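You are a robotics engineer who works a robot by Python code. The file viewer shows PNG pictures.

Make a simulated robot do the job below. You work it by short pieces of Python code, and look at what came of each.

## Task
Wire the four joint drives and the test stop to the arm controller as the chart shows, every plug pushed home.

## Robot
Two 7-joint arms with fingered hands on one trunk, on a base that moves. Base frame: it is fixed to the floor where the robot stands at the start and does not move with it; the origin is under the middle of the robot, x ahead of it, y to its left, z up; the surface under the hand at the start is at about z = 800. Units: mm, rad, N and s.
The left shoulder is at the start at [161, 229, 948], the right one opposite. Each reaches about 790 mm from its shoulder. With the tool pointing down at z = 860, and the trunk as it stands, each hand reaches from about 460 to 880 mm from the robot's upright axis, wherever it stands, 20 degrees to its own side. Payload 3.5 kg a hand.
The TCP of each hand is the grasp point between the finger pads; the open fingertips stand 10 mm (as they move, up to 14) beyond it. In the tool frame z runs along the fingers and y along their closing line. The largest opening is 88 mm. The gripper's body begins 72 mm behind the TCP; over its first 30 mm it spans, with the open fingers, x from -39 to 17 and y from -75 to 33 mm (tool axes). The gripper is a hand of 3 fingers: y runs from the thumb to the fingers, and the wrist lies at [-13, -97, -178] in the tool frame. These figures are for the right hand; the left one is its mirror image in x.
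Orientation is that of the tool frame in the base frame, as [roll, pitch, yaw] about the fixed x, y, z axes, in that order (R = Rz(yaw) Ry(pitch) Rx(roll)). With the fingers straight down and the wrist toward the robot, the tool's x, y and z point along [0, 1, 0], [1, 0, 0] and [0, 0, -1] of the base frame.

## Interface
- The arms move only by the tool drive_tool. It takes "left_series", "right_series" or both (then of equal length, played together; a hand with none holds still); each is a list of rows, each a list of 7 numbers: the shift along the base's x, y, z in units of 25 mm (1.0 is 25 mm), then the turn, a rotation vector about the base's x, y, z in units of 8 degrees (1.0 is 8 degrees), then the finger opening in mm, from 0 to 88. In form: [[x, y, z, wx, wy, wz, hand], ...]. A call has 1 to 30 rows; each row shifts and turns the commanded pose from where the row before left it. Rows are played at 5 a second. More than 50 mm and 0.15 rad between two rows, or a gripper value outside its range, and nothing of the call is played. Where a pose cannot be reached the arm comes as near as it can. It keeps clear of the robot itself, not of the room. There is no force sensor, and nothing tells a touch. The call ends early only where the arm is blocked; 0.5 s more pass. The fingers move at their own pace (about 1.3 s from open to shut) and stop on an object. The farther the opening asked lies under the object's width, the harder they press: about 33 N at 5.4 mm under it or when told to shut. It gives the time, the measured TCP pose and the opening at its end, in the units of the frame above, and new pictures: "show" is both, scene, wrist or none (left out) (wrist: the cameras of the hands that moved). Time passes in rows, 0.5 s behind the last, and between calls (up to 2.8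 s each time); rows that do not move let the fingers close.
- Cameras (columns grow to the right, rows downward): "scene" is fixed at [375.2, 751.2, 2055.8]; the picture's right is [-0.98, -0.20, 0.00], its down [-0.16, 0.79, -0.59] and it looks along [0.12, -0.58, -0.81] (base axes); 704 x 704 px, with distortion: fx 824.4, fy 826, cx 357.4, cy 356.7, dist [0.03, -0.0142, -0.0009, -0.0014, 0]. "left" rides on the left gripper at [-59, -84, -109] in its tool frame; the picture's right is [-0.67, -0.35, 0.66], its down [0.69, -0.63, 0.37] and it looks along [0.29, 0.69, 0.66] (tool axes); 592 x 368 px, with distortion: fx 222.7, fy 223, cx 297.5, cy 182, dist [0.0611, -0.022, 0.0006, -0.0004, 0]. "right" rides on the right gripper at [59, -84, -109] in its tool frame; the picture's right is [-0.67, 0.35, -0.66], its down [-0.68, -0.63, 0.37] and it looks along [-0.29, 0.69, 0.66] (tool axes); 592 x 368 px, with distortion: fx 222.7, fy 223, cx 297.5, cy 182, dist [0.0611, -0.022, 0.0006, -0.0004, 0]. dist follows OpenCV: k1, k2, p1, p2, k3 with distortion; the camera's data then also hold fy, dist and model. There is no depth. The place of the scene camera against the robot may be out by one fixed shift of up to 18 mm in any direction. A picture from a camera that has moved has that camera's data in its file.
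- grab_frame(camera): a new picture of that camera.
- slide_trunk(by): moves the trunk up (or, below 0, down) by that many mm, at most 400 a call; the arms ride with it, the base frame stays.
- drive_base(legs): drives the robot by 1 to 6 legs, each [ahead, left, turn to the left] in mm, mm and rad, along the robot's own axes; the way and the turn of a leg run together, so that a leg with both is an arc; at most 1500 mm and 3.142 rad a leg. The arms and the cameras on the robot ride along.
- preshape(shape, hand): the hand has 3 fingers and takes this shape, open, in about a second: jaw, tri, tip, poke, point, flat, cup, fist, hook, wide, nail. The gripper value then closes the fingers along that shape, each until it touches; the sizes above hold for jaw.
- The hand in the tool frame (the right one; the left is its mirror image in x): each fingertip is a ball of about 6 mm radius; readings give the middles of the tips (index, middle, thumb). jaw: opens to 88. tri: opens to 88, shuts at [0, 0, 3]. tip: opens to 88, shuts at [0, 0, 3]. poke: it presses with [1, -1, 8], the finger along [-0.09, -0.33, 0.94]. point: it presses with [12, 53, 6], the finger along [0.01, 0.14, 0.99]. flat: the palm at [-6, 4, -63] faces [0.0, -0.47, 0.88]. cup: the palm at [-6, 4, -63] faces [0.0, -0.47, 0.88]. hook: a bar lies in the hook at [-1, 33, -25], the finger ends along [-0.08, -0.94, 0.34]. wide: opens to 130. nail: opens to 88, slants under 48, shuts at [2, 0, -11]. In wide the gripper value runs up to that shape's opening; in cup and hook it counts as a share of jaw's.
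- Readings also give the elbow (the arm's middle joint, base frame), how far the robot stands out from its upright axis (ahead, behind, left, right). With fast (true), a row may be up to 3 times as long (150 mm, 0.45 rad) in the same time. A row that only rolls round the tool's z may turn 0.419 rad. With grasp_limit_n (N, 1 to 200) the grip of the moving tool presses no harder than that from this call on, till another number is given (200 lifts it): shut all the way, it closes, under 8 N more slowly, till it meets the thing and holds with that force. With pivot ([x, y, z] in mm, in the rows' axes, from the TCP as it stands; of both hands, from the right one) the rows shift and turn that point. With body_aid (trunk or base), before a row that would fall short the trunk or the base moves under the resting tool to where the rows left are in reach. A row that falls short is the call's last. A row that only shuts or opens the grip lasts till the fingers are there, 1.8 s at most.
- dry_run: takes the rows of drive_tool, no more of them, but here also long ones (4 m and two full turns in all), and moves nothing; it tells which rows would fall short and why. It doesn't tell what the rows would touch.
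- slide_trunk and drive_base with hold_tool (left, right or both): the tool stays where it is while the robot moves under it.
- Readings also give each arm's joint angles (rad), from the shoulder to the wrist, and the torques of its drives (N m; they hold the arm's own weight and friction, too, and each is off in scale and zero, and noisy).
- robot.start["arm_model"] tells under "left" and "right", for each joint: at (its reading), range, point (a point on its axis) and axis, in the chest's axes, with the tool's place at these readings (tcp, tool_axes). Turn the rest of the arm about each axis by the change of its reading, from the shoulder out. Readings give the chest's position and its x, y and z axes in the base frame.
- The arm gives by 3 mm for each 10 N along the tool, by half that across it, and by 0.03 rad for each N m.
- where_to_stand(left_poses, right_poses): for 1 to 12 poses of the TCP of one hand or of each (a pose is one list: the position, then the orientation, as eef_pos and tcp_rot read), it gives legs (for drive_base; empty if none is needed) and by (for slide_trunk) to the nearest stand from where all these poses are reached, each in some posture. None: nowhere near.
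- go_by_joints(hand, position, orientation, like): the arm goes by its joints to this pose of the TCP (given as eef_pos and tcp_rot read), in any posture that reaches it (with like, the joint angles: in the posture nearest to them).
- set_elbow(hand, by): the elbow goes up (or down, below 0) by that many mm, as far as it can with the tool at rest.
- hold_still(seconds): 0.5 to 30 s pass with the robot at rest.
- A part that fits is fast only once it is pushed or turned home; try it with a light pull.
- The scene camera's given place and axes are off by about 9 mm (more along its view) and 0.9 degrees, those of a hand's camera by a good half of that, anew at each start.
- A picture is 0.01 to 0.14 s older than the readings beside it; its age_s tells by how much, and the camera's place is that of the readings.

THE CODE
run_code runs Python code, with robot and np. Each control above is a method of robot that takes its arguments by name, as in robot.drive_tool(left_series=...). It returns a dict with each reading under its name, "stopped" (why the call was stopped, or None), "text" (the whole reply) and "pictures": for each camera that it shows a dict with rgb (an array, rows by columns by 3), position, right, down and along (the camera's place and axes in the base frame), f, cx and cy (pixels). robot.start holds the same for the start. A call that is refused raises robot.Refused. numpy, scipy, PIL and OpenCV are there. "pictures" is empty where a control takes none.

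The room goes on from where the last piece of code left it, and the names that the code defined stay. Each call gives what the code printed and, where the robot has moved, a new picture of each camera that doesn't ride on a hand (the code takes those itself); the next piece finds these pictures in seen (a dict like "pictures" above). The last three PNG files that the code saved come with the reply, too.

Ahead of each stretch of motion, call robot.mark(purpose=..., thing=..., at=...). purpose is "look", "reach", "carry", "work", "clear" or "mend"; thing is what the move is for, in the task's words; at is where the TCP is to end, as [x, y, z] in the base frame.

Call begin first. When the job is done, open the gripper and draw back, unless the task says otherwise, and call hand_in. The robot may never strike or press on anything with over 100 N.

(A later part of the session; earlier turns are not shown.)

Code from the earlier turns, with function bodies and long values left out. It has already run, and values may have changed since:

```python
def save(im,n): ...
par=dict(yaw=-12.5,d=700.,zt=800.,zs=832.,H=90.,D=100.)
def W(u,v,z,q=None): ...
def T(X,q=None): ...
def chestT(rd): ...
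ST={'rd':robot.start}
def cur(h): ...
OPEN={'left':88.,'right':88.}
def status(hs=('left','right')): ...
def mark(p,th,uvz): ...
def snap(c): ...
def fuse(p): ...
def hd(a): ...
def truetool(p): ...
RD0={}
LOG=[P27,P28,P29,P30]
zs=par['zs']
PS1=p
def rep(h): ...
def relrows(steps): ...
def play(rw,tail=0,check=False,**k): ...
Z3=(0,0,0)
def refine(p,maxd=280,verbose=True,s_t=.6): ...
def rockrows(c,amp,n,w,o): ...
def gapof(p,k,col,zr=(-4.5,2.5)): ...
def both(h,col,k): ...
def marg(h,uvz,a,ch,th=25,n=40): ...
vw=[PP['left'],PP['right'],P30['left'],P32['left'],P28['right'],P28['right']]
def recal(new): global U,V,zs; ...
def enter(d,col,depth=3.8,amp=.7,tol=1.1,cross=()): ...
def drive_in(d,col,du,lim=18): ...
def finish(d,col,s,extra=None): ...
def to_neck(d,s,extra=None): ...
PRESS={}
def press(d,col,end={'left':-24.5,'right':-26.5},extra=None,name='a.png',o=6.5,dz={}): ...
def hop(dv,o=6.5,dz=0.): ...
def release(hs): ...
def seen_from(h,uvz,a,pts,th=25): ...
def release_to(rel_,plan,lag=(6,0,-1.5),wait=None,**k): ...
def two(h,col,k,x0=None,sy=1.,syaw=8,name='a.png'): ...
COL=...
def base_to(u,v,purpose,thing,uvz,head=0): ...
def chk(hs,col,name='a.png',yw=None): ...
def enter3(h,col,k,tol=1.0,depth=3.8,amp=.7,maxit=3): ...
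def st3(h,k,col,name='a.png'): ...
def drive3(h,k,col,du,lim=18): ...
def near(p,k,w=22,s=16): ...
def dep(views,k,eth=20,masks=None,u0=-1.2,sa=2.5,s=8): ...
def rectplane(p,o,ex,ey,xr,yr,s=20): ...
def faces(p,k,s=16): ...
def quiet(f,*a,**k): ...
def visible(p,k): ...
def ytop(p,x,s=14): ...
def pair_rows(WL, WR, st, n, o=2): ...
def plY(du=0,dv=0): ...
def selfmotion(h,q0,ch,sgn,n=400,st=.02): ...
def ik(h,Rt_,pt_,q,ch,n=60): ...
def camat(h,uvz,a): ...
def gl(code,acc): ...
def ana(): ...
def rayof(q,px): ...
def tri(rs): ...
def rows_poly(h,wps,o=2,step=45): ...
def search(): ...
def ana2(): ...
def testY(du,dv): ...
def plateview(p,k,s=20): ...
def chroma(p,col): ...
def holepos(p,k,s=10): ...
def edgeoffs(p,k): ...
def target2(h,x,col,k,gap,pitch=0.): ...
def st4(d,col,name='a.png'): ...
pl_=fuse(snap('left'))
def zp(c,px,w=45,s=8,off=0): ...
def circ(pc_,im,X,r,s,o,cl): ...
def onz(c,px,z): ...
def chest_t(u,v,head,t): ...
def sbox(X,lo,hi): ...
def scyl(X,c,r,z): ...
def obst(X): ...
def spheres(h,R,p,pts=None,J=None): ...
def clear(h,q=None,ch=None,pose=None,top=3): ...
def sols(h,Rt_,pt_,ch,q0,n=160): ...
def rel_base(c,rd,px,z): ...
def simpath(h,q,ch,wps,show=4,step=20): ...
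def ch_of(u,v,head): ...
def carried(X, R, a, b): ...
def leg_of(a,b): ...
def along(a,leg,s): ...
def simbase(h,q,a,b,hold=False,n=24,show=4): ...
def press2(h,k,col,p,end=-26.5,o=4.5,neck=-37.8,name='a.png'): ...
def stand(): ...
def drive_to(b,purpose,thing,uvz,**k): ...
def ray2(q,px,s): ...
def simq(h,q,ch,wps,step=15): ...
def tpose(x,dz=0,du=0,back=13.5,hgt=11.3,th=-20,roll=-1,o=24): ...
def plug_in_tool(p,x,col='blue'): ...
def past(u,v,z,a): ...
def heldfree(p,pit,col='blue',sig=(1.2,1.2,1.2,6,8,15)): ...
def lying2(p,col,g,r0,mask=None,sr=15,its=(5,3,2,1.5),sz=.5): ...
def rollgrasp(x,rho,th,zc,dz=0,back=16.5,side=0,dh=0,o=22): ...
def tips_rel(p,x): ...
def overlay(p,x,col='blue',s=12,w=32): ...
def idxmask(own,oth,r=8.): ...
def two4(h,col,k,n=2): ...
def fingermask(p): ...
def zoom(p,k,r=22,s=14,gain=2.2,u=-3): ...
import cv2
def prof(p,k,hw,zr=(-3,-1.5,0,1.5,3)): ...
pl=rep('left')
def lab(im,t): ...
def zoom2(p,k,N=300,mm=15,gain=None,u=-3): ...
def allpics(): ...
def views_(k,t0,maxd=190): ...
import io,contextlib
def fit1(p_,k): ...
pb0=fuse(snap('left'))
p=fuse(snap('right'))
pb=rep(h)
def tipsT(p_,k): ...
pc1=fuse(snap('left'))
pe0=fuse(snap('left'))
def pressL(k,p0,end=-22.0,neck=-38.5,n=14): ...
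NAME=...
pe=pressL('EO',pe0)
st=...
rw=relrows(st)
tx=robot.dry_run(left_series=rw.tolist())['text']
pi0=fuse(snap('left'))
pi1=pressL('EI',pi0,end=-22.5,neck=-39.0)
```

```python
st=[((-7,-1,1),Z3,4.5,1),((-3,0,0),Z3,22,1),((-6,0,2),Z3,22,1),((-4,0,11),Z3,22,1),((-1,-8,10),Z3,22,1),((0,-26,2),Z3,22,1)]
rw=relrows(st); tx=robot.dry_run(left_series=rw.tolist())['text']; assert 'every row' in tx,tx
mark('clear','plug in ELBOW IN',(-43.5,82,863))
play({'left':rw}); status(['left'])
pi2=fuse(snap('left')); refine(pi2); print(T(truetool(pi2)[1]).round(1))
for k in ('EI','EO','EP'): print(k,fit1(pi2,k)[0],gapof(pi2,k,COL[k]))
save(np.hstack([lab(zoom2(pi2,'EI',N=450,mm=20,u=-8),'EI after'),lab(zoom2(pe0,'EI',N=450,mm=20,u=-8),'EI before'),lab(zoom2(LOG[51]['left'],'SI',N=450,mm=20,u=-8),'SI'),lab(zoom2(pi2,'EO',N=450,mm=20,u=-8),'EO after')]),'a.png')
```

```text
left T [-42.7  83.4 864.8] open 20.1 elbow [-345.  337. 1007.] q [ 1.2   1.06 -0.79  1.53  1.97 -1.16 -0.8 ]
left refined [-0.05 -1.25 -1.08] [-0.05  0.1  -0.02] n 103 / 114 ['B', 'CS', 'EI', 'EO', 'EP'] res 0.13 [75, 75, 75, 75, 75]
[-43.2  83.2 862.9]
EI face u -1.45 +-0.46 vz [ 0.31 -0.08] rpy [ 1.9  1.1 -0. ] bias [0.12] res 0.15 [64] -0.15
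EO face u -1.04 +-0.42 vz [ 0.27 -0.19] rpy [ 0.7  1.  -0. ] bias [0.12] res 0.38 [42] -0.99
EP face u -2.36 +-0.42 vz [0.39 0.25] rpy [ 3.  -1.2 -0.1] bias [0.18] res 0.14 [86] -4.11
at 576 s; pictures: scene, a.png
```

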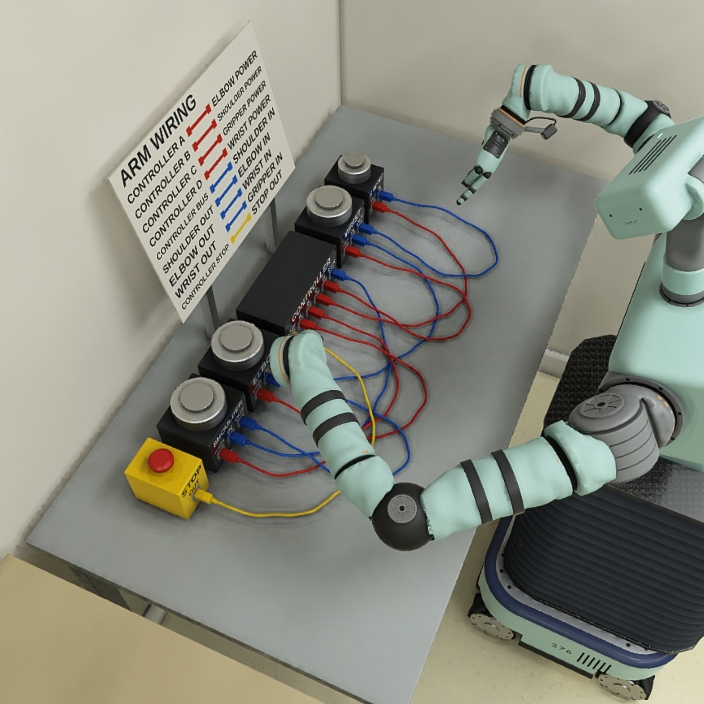

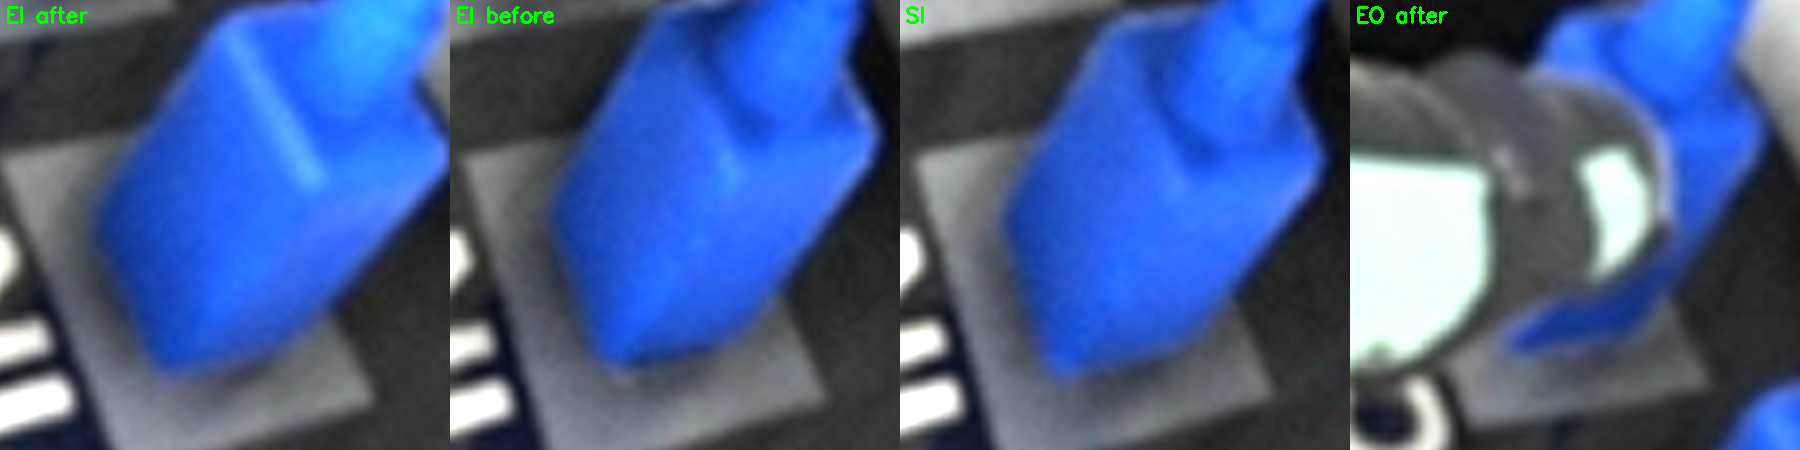

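```python
cs=[('D',pb0),('D',pb),('C',LOG[38]['left']),('C',LOG[41]['left']),('WP',pl),('WP',PRESS['WI']),('EP',pi0),('EP',pi1),('SP',PS1),('SP',vw[2]),('B',LOG[31]['left']),('A',LOG[34]['left'])]
ims=[]
for k,p_ in cs:
    s,_=fit1(p_,k); print(k,round(p_['rd']['clock']),(T(truetool(p_)[1])-np.array([0,par['v_'+k],zs])).round(0),s,'gap',gapof(p_,k,'red'))
    ims.append(lab(zoom2(p_,k,N=450,mm=21,u=-10,gain=1.6),'%s %d'%(k,p_['rd']['clock'])))
save(np.vstack([np.hstack(ims[i:i+4]) for i in range(0,12,4)]),'a.png')
for k,t0 in [('SO',369),('STOP',446),('SP',135)]:
    print(k,[(nm,p_['cam'][0],round(p_['rd']['clock']),round(d)) for nm,p_,d in views_(k,t0,280)])
```

```text
D 554 [-40. -35.   5.] face u -1.14 +-0.40 vz [0.2 0.1] rpy [ 4.1 -0.7 -0.4] bias [0.11] res 0.13 [91] gap -0.53
D 558 [-32. -36.   7.] face u -1.11 +-0.36 vz [0.2  0.07] rpy [ 4.7 -0.6 -0.3] bias [0.1] res 0.14 [96] gap -0.52
C 299 [-34. -35.   7.] face u -1.82 +-0.37 vz [ 0.32 -0.01] rpy [ 1.5 -2.2 -0.7] bias [0.08] res 0.17 [95] gap -1.02
C 307 [-31. -37.   6.] face u -1.93 +-0.37 vz [0.32 0.01] rpy [ 1.5 -2.2 -0.5] bias [0.1] res 0.14 [99] gap -1.05
WP 551 [-31. -37.   5.] face u -1.68 +-0.37 vz [0.21 0.02] rpy [-0.3 -1.3 -0. ] bias [0.07] res 0.17 [99] gap -1.3
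WP 549 [-32. -37.   5.] face u -1.73 +-0.37 vz [0.21 0.02] rpy [-0.  -1.3 -0. ] bias [0.07] res 0.17 [98] gap -1.64
EP 570 [-40. -34.   2.] face u -1.94 +-0.40 vz [0.25 0.1 ] rpy [ 2.8 -2.3 -0.7] bias [0.13] res 0.16 [89] gap -1.1
EP 574 [-30. -35.   4.] face u -1.77 +-0.36 vz [ 0.26 -0.  ] rpy [ 2.9 -2.3 -0.3] bias [0.09] res 0.16 [100] gap -1.43
SP 125 [-40. -34.   2.] face u -1.58 +-0.40 vz [0.4 0. ] rpy [ 5.5 -2.2 -1.5] bias [0.16] res 0.14 [91] gap -0.25
SP 108 [-43. -34.   1.] face u -1.86 +-0.42 vz [0.28 0.01] rpy [ 5.1 -2.2 -1.1] bias [0.12] res 0.15 [87] gap -0.95
B 254 [-32. -35.   6.] face u -2.01 +-0.37 vz [0.25 0.02] rpy [-0.8 -1.9 -0.5] bias [0.08] res 0.16 [97] gap -1.37
A 259 [-33. -34.   5.] face u -1.19 +-0.39 vz [0.23 0.13] rpy [-1.4 -0.2 -1.4] bias [0.15] res 0.15 [92] gap -0.51
SO [('LOG.56.left', 'l', 371, 219), ('LOG.56.right', 'r', 371, 224), ('LOG.57.left', 'l', 372, 219), ('LOG.57.right', 'r', 372, 222), ('LOG.58.left', 'l', 374, 219), ('LOG.58.right', 'r', 374, 218), ('LOG.59.left', 'l', 376, 219), ('LOG.59.right', 'r', 376, 214), ('LOG.60.right', 'r', 380, 220), ('PRESS.EI2', 'r', 382, 220), ('PV2.left', 'l', 385, 237), ('PV2.right', 'r', 385, 211), ('LOG.61.right', 'r', 388, 196), ('PRESS.EP2', 'r', 390, 195), ('PRESS.EI3', 'r', 396, 221), ('PRESS.EI3l', 'l', 396, 220), ('LOG.62.left', 'l', 431, 274), ('LOG.63.left', 'l', 432, 274), ('LOG.64.left', 'l', 434, 272), ('LOG.65.left', 'l', 436, 270), ('LOG.66.left', 'l', 442, 276), ('PRESS.STOP2', 'l', 445, 275)]
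STOP [('pl_', 'l', 447, 187)]
SP [('LOG.54.left', 'l', 362, 133), ('LOG.56.left', 'l', 371, 192), ('LOG.56.right', 'r', 371, 278), ('LOG.57.left', 'l', 372, 191), ('LOG.57.right', 'r', 372, 278), ('LOG.58.left', 'l', 374, 192), ('LOG.58.right', 'r', 374, 275), ('LOG.59.left', 'l', 376, 192), ('LOG.59.right', 'r', 376, 272), ('LOG.60.right', 'r', 380, 276), ('PRESS.EI2', 'r', 382, 276), ('PV2.left', 'l', 385, 202), ('PV2.right', 'r', 385, 260), ('LOG.61.right', 'r', 388, 248), ('PRESS.EP2', 'r', 390, 247), ('PRESS.EI3', 'r', 396, 276), ('PRESS.EI3l', 'l', 396, 193), ('LOG.62.left', 'l', 431, 220), ('LOG.63.left', 'l', 432, 220), ('LOG.64.left', 'l', 434, 217), ('LOG.65.left', 'l', 436, 213), ('LOG.66.left', 'l', 442, 222), ('PRESS.STOP2', 'l', 445, 220), ('pl_', 'l', 447, 236)]
at 576 s; pictures: a.png
```

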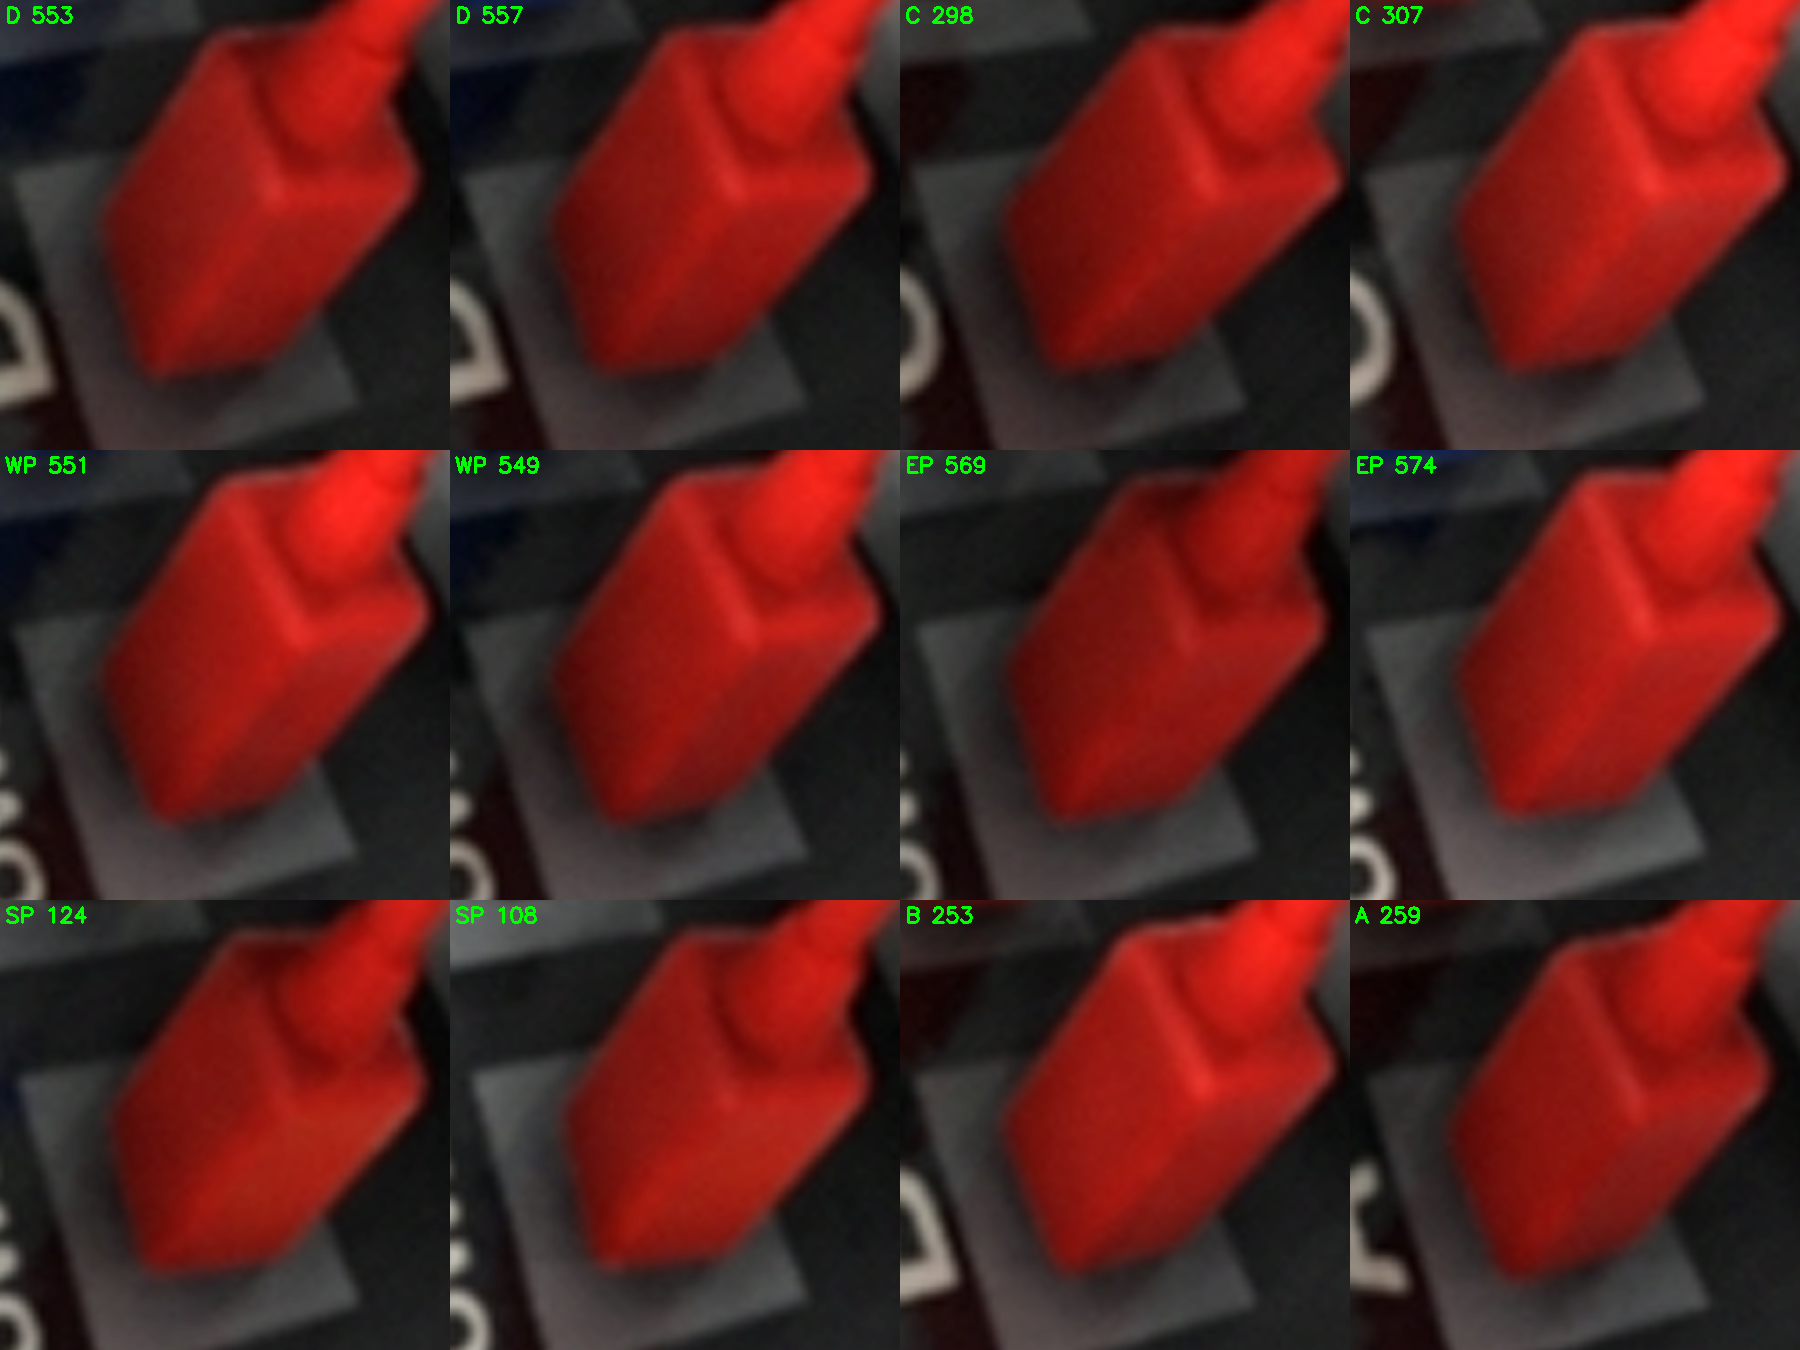

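```python
def fitn(ps,k,sa=2.5):
    for p_ in ps:
        if 'd' not in p_: refine(p_,verbose=False)
    with contextlib.redirect_stdout(io.StringIO()) as f:
        x,im=dep(ps,k,masks=[fingermask(p_) for p_ in ps],sa=sa)
    return f.getvalue().strip().split('in hole: ')[-1],im
ims=[]
print('p clock',p['rd']['clock'])
for k in ('WI','WO','WP'):
    for nm,ps in [('before r544',[LOG[83]['right']]),('before r544+l531',[LOG[83]['right'],LOG[78]['left']]),('after r554',[p]),('after r554+l559',[p,pc1]),('after r554+l559+l554',[p,pc1,pb0]),('after l559',[pc1])]:
        try: s,im=fitn(ps,k); print(k,nm,s)
        except Exception as e: print(k,nm,'err')
for k in ('SO','SI','SP'):
    for i in (56,58):
        try: s,im=fitn([LOG[i]['left'],LOG[i]['right']],k); print(k,i,s)
        except Exception as e: print(k,i,'err')
    try: s,im=fitn([PRESS['EI3l'],LOG[61]['right'],LOG[65]['left']],k); print(k,'late',s); ims.append(im)
    except Exception as e: print(k,'err')
s,im=fitn([pl_],'STOP',1.0); print('STOP',s,gapof(pl_,'STOP','yellow'))
save(np.hstack([cv2.resize(im,(450,450)),lab(zoom2(pl_,'STOP',N=450),'STOP'),lab(zoom2(LOG[61]['right'],'SO',N=450),'SO r'),lab(zoom2(PRESS['EI3l'],'SO',N=450),'SO l')]),'a.png')
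```

```text
p clock 553.9
WI before r544 face u -1.14 +-0.50 vz [0.02 0.1 ] rpy [ 1.  -0.3  0.7] bias [0.05] res 0.12 [30]
WI before r544+l531 face u -1.58 +-0.24 vz [0.15 0.08] rpy [ 1.3 -0.5  0.3] bias [0.01 0.17] res 0.22 [30, 31]
WI after r554 face u -1.51 +-0.70 vz [-0.03 -0.07] rpy [ 1.6  0.9 -0.2] bias [0.06] res 0.22 [28]
WI after r554+l559 face u -1.10 +-0.37 vz [-0.16  0.16] rpy [ 1.4 -0.3 -1.7] bias [ 0.06 -0.07] res 0.53 [27, 37]
WI after r554+l559+l554 face u -1.25 +-0.27 vz [-0.07  0.09] rpy [-0.4 -0.4 -1.9] bias [ 0.08 -0.06  0.06] res 0.65 [28, 37, 18]
WI after l559 face u -0.66 +-0.66 vz [-0.1   0.26] rpy [ 1.3 -1.2 -0.3] bias [-0.08] res 0.64 [39]
WO before r544 face u -0.99 +-0.57 vz [-0.05 -0.1 ] rpy [ 3.1 -0.4  0.8] bias [0.07] res 0.2 [45]
WO before r544+l531 face u -1.08 +-0.20 vz [-0.02 -0.15] rpy [ 2.7 -0.6  0.1] bias [0.07 0.13] res 0.24 [47, 32]
WO after r554 face u -1.06 +-0.76 vz [-0.1  -0.18] rpy [1.4 0.2 0.5] bias [0.1] res 0.22 [33]
WO after r554+l559 face u -0.91 +-0.37 vz [-0.22  0.02] rpy [ 0.6 -0.4 -0. ] bias [0.12 0.  ] res 0.26 [33, 24]
WO after r554+l559+l554 face u -0.99 +-0.27 vz [-0.26  0.09] rpy [-0.4 -0.6 -0.2] bias [ 0.13 -0.02  0.04] res 0.24 [34, 24, 24]
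WO after l559 face u -0.88 +-0.75 vz [-0.05  0.16] rpy [-0.2 -0.6 -0.1] bias [-0.01] res 0.3 [24]
WP before r544 face u -1.50 +-0.56 vz [0.05 0.28] rpy [-0.9 -2.7 -0.4] bias [0.04] res 0.41 [36]
WP before r544+l531 face u -1.73 +-0.20 vz [0.17 0.16] rpy [ 0.4 -2.4  0.3] bias [0.03 0.03] res 0.27 [36, 69]
WP after r554 face u -0.99 +-0.56 vz [-0.01  0.01] rpy [ 1.  -1.3  0.5] bias [0.07] res 0.58 [29]
WP after r554+l559 face u -0.78 +-0.30 vz [ 0.16 -0.17] rpy [-0.5 -1.3 -0.3] bias [0.09 0.1 ] res 0.39 [31, 36]
WP after r554+l559+l554 face u -1.31 +-0.30 vz [ 0.23 -0.19] rpy [-1.6 -1.2 -0.1] bias [0.09 0.05 0.06] res 0.66 [32, 37, 15]
WP after l559 face u -1.02 +-0.66 vz [ 0.12 -0.24] rpy [-1.4 -0.7 -1.2] bias [0.08] res 0.12 [34]
SO 56 face u -1.35 +-0.20 vz [ 0.18 -0.44] rpy [ 1.2 -0.2 -0.4] bias [0.14 0.05] res 0.22 [31, 25]
SO 58 face u -0.93 +-0.20 vz [ 0.23 -0.2 ] rpy [ 3.1 -0.6  0.2] bias [0.2  0.03] res 0.22 [31, 48]
SO late face u -1.18 +-0.19 vz [ 0.13 -0.13] rpy [-2.3 -0.2 -0.5] bias [0.14 0.12 0.03] res 0.26 [30, 21, 28]
SI 56 face u -1.87 +-0.24 vz [0.15 0.4 ] rpy [ 1.  1. -1.] bias [ 0.13 -0.01] res 0.21 [36, 29]
SI 58 face u -1.61 +-0.24 vz [0.15 0.37] rpy [ 0.6  0.7 -0.6] bias [ 0.14 -0.06] res 0.22 [37, 36]
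SI late face u -1.22 +-0.19 vz [0.02 0.53] rpy [ 2.2  0.4 -1.2] bias [ 0.11  0.04 -0.11] res 0.34 [34, 36, 51]
SP 56 face u -2.01 +-0.24 vz [0.29 0.15] rpy [ 5.1 -1.2 -0.9] bias [ 0.14 -0.02] res 0.47 [68, 23]
SP 58 face u -1.62 +-0.22 vz [0.15 0.03] rpy [ 5.7 -1.6 -1. ] bias [ 0.12 -0.06] res 0.46 [68, 23]
SP late face u -1.34 +-0.17 vz [0.1  0.04] rpy [ 5.  -1.6 -1. ] bias [0.13 0.07 0.03] res 0.36 [66, 28, 46]
STOP face u -1.16 +-0.40 vz [ 0.25 -0.18] rpy [-4.4 -0.5  0.6] bias [0.06] res 0.28 [22] -1.16
at 576 s; pictures: a.png
```

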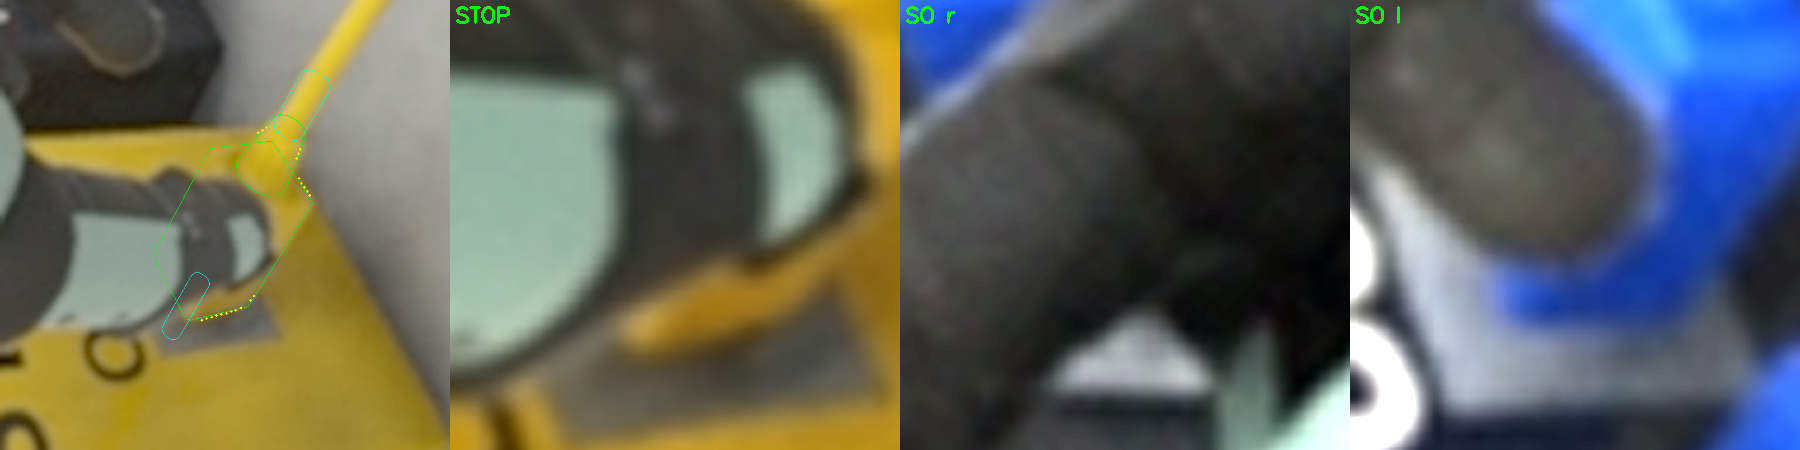

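```python
st=[((-7,0,12),Z3,26,1),((-16,4,20),Z3,38,1),((-26,10,22),Z3,52,1),((-32,12,20),Z3,68,1),((-32,12,16),Z3,82,1),((-26,8,11),Z3,88,1),((-14,4,5),Z3,88,1)]
rw=relrows(st); R_t,p_t=cur('left'); tgt=T(p_t)+np.sum([s[0] for s in st],0); print(tgt)
simq('left',np.array(ST['rd']['left_joint angles']),chestT(ST['rd']),[(W(*tgt),R_t,88)])
tx=robot.dry_run(left_series=rw.tolist())['text']; print(tx[:80]); assert 'every row' in tx,tx
mark('clear','the wired cables',tuple(tgt))
play({'left':rw}); status()
sc=robot.grab_frame(camera='scene')['pictures']['scene']['rgb']
save(cv2.resize(sc[130:560,100:530],None,fx=3.4,fy=3.4,interpolation=cv2.INTER_CUBIC),'a.png')
save(np.vstack([snap('left')['rgb'],snap('right')['rgb']]),'b.png')
```

```text
[-195.67  133.42  970.8 ]
q min [ 1.03  1.1  -0.78  1.59  1.98 -1.15 -0.77] max [ 1.19  1.66 -0.56  2.13  2.26 -1.07 -0.62] end [ 1.03  1.66 -0.56  2.13  2.26 -1.07 -0.65] el z 1011.0 [-470.  423. 1108.] (49.2, 'row', 'ttip')
every row is in reach
left fingertips at the last pose, as now bent (base frame)
left T [-192.9  129.8  969.2] open 82.9 elbow [-470.  424. 1105.] q [ 1.03  1.65 -0.55  2.14  2.25 -1.07 -0.63]
right T [-196.2 -349.8  972. ] open 82.4 elbow [-467. -602. 1008.] q [ 0.81  1.29 -0.11  2.04  2.23 -1.55 -0.47]
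at 578 s; pictures: scene, a.png, b.png
```

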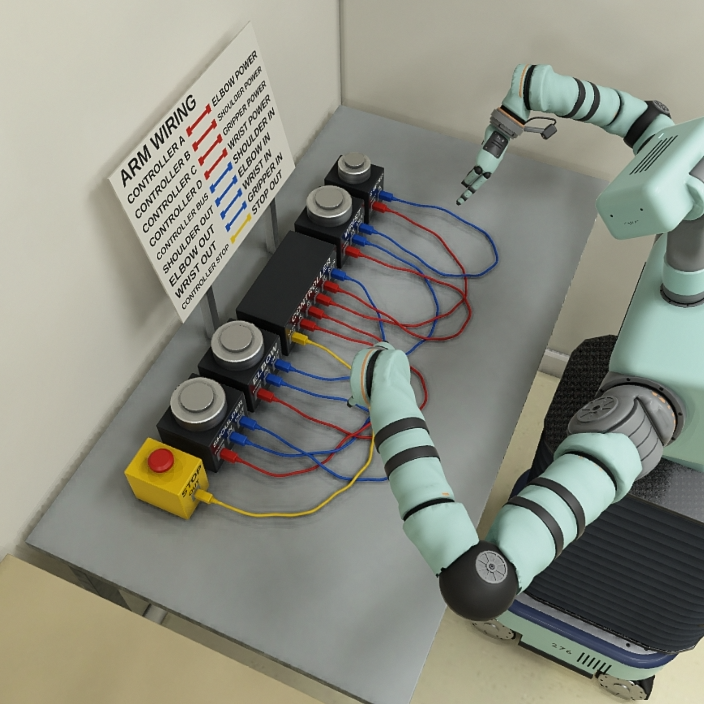

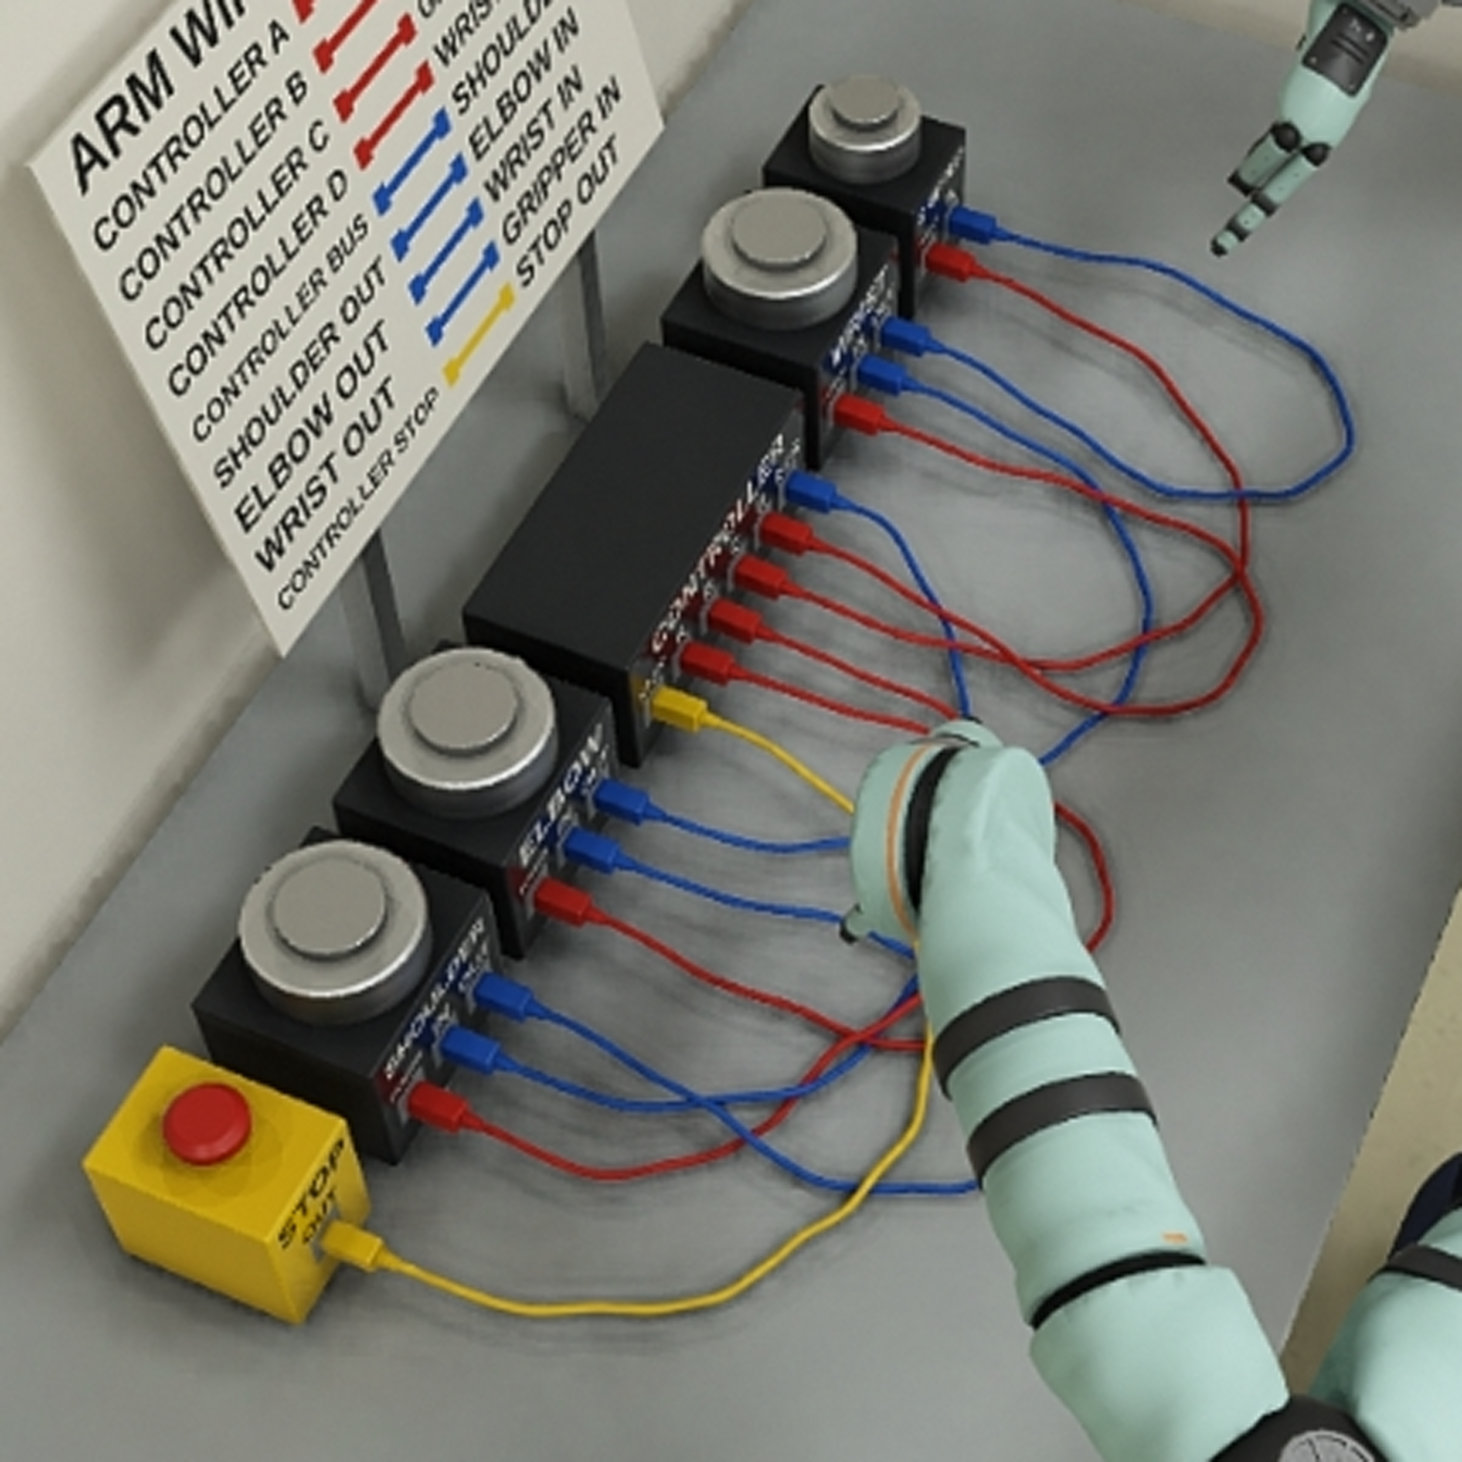

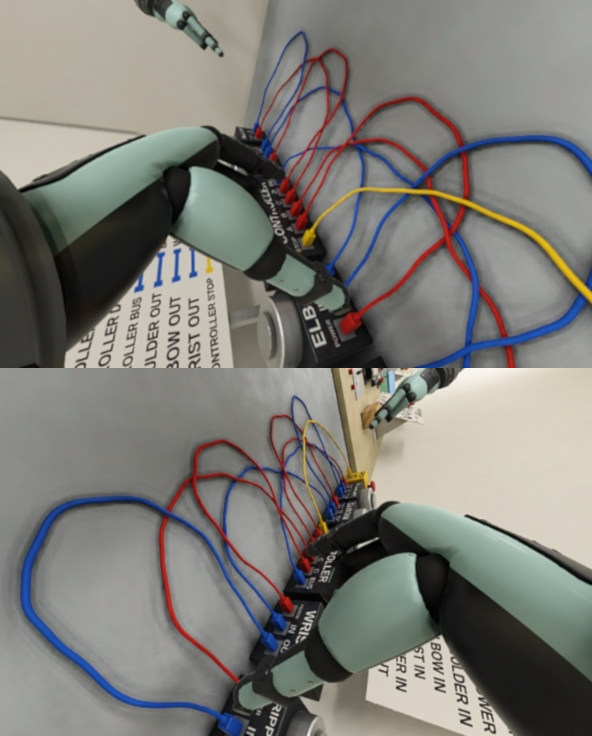

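Request:
hand_in()

```text
Handed in.
```

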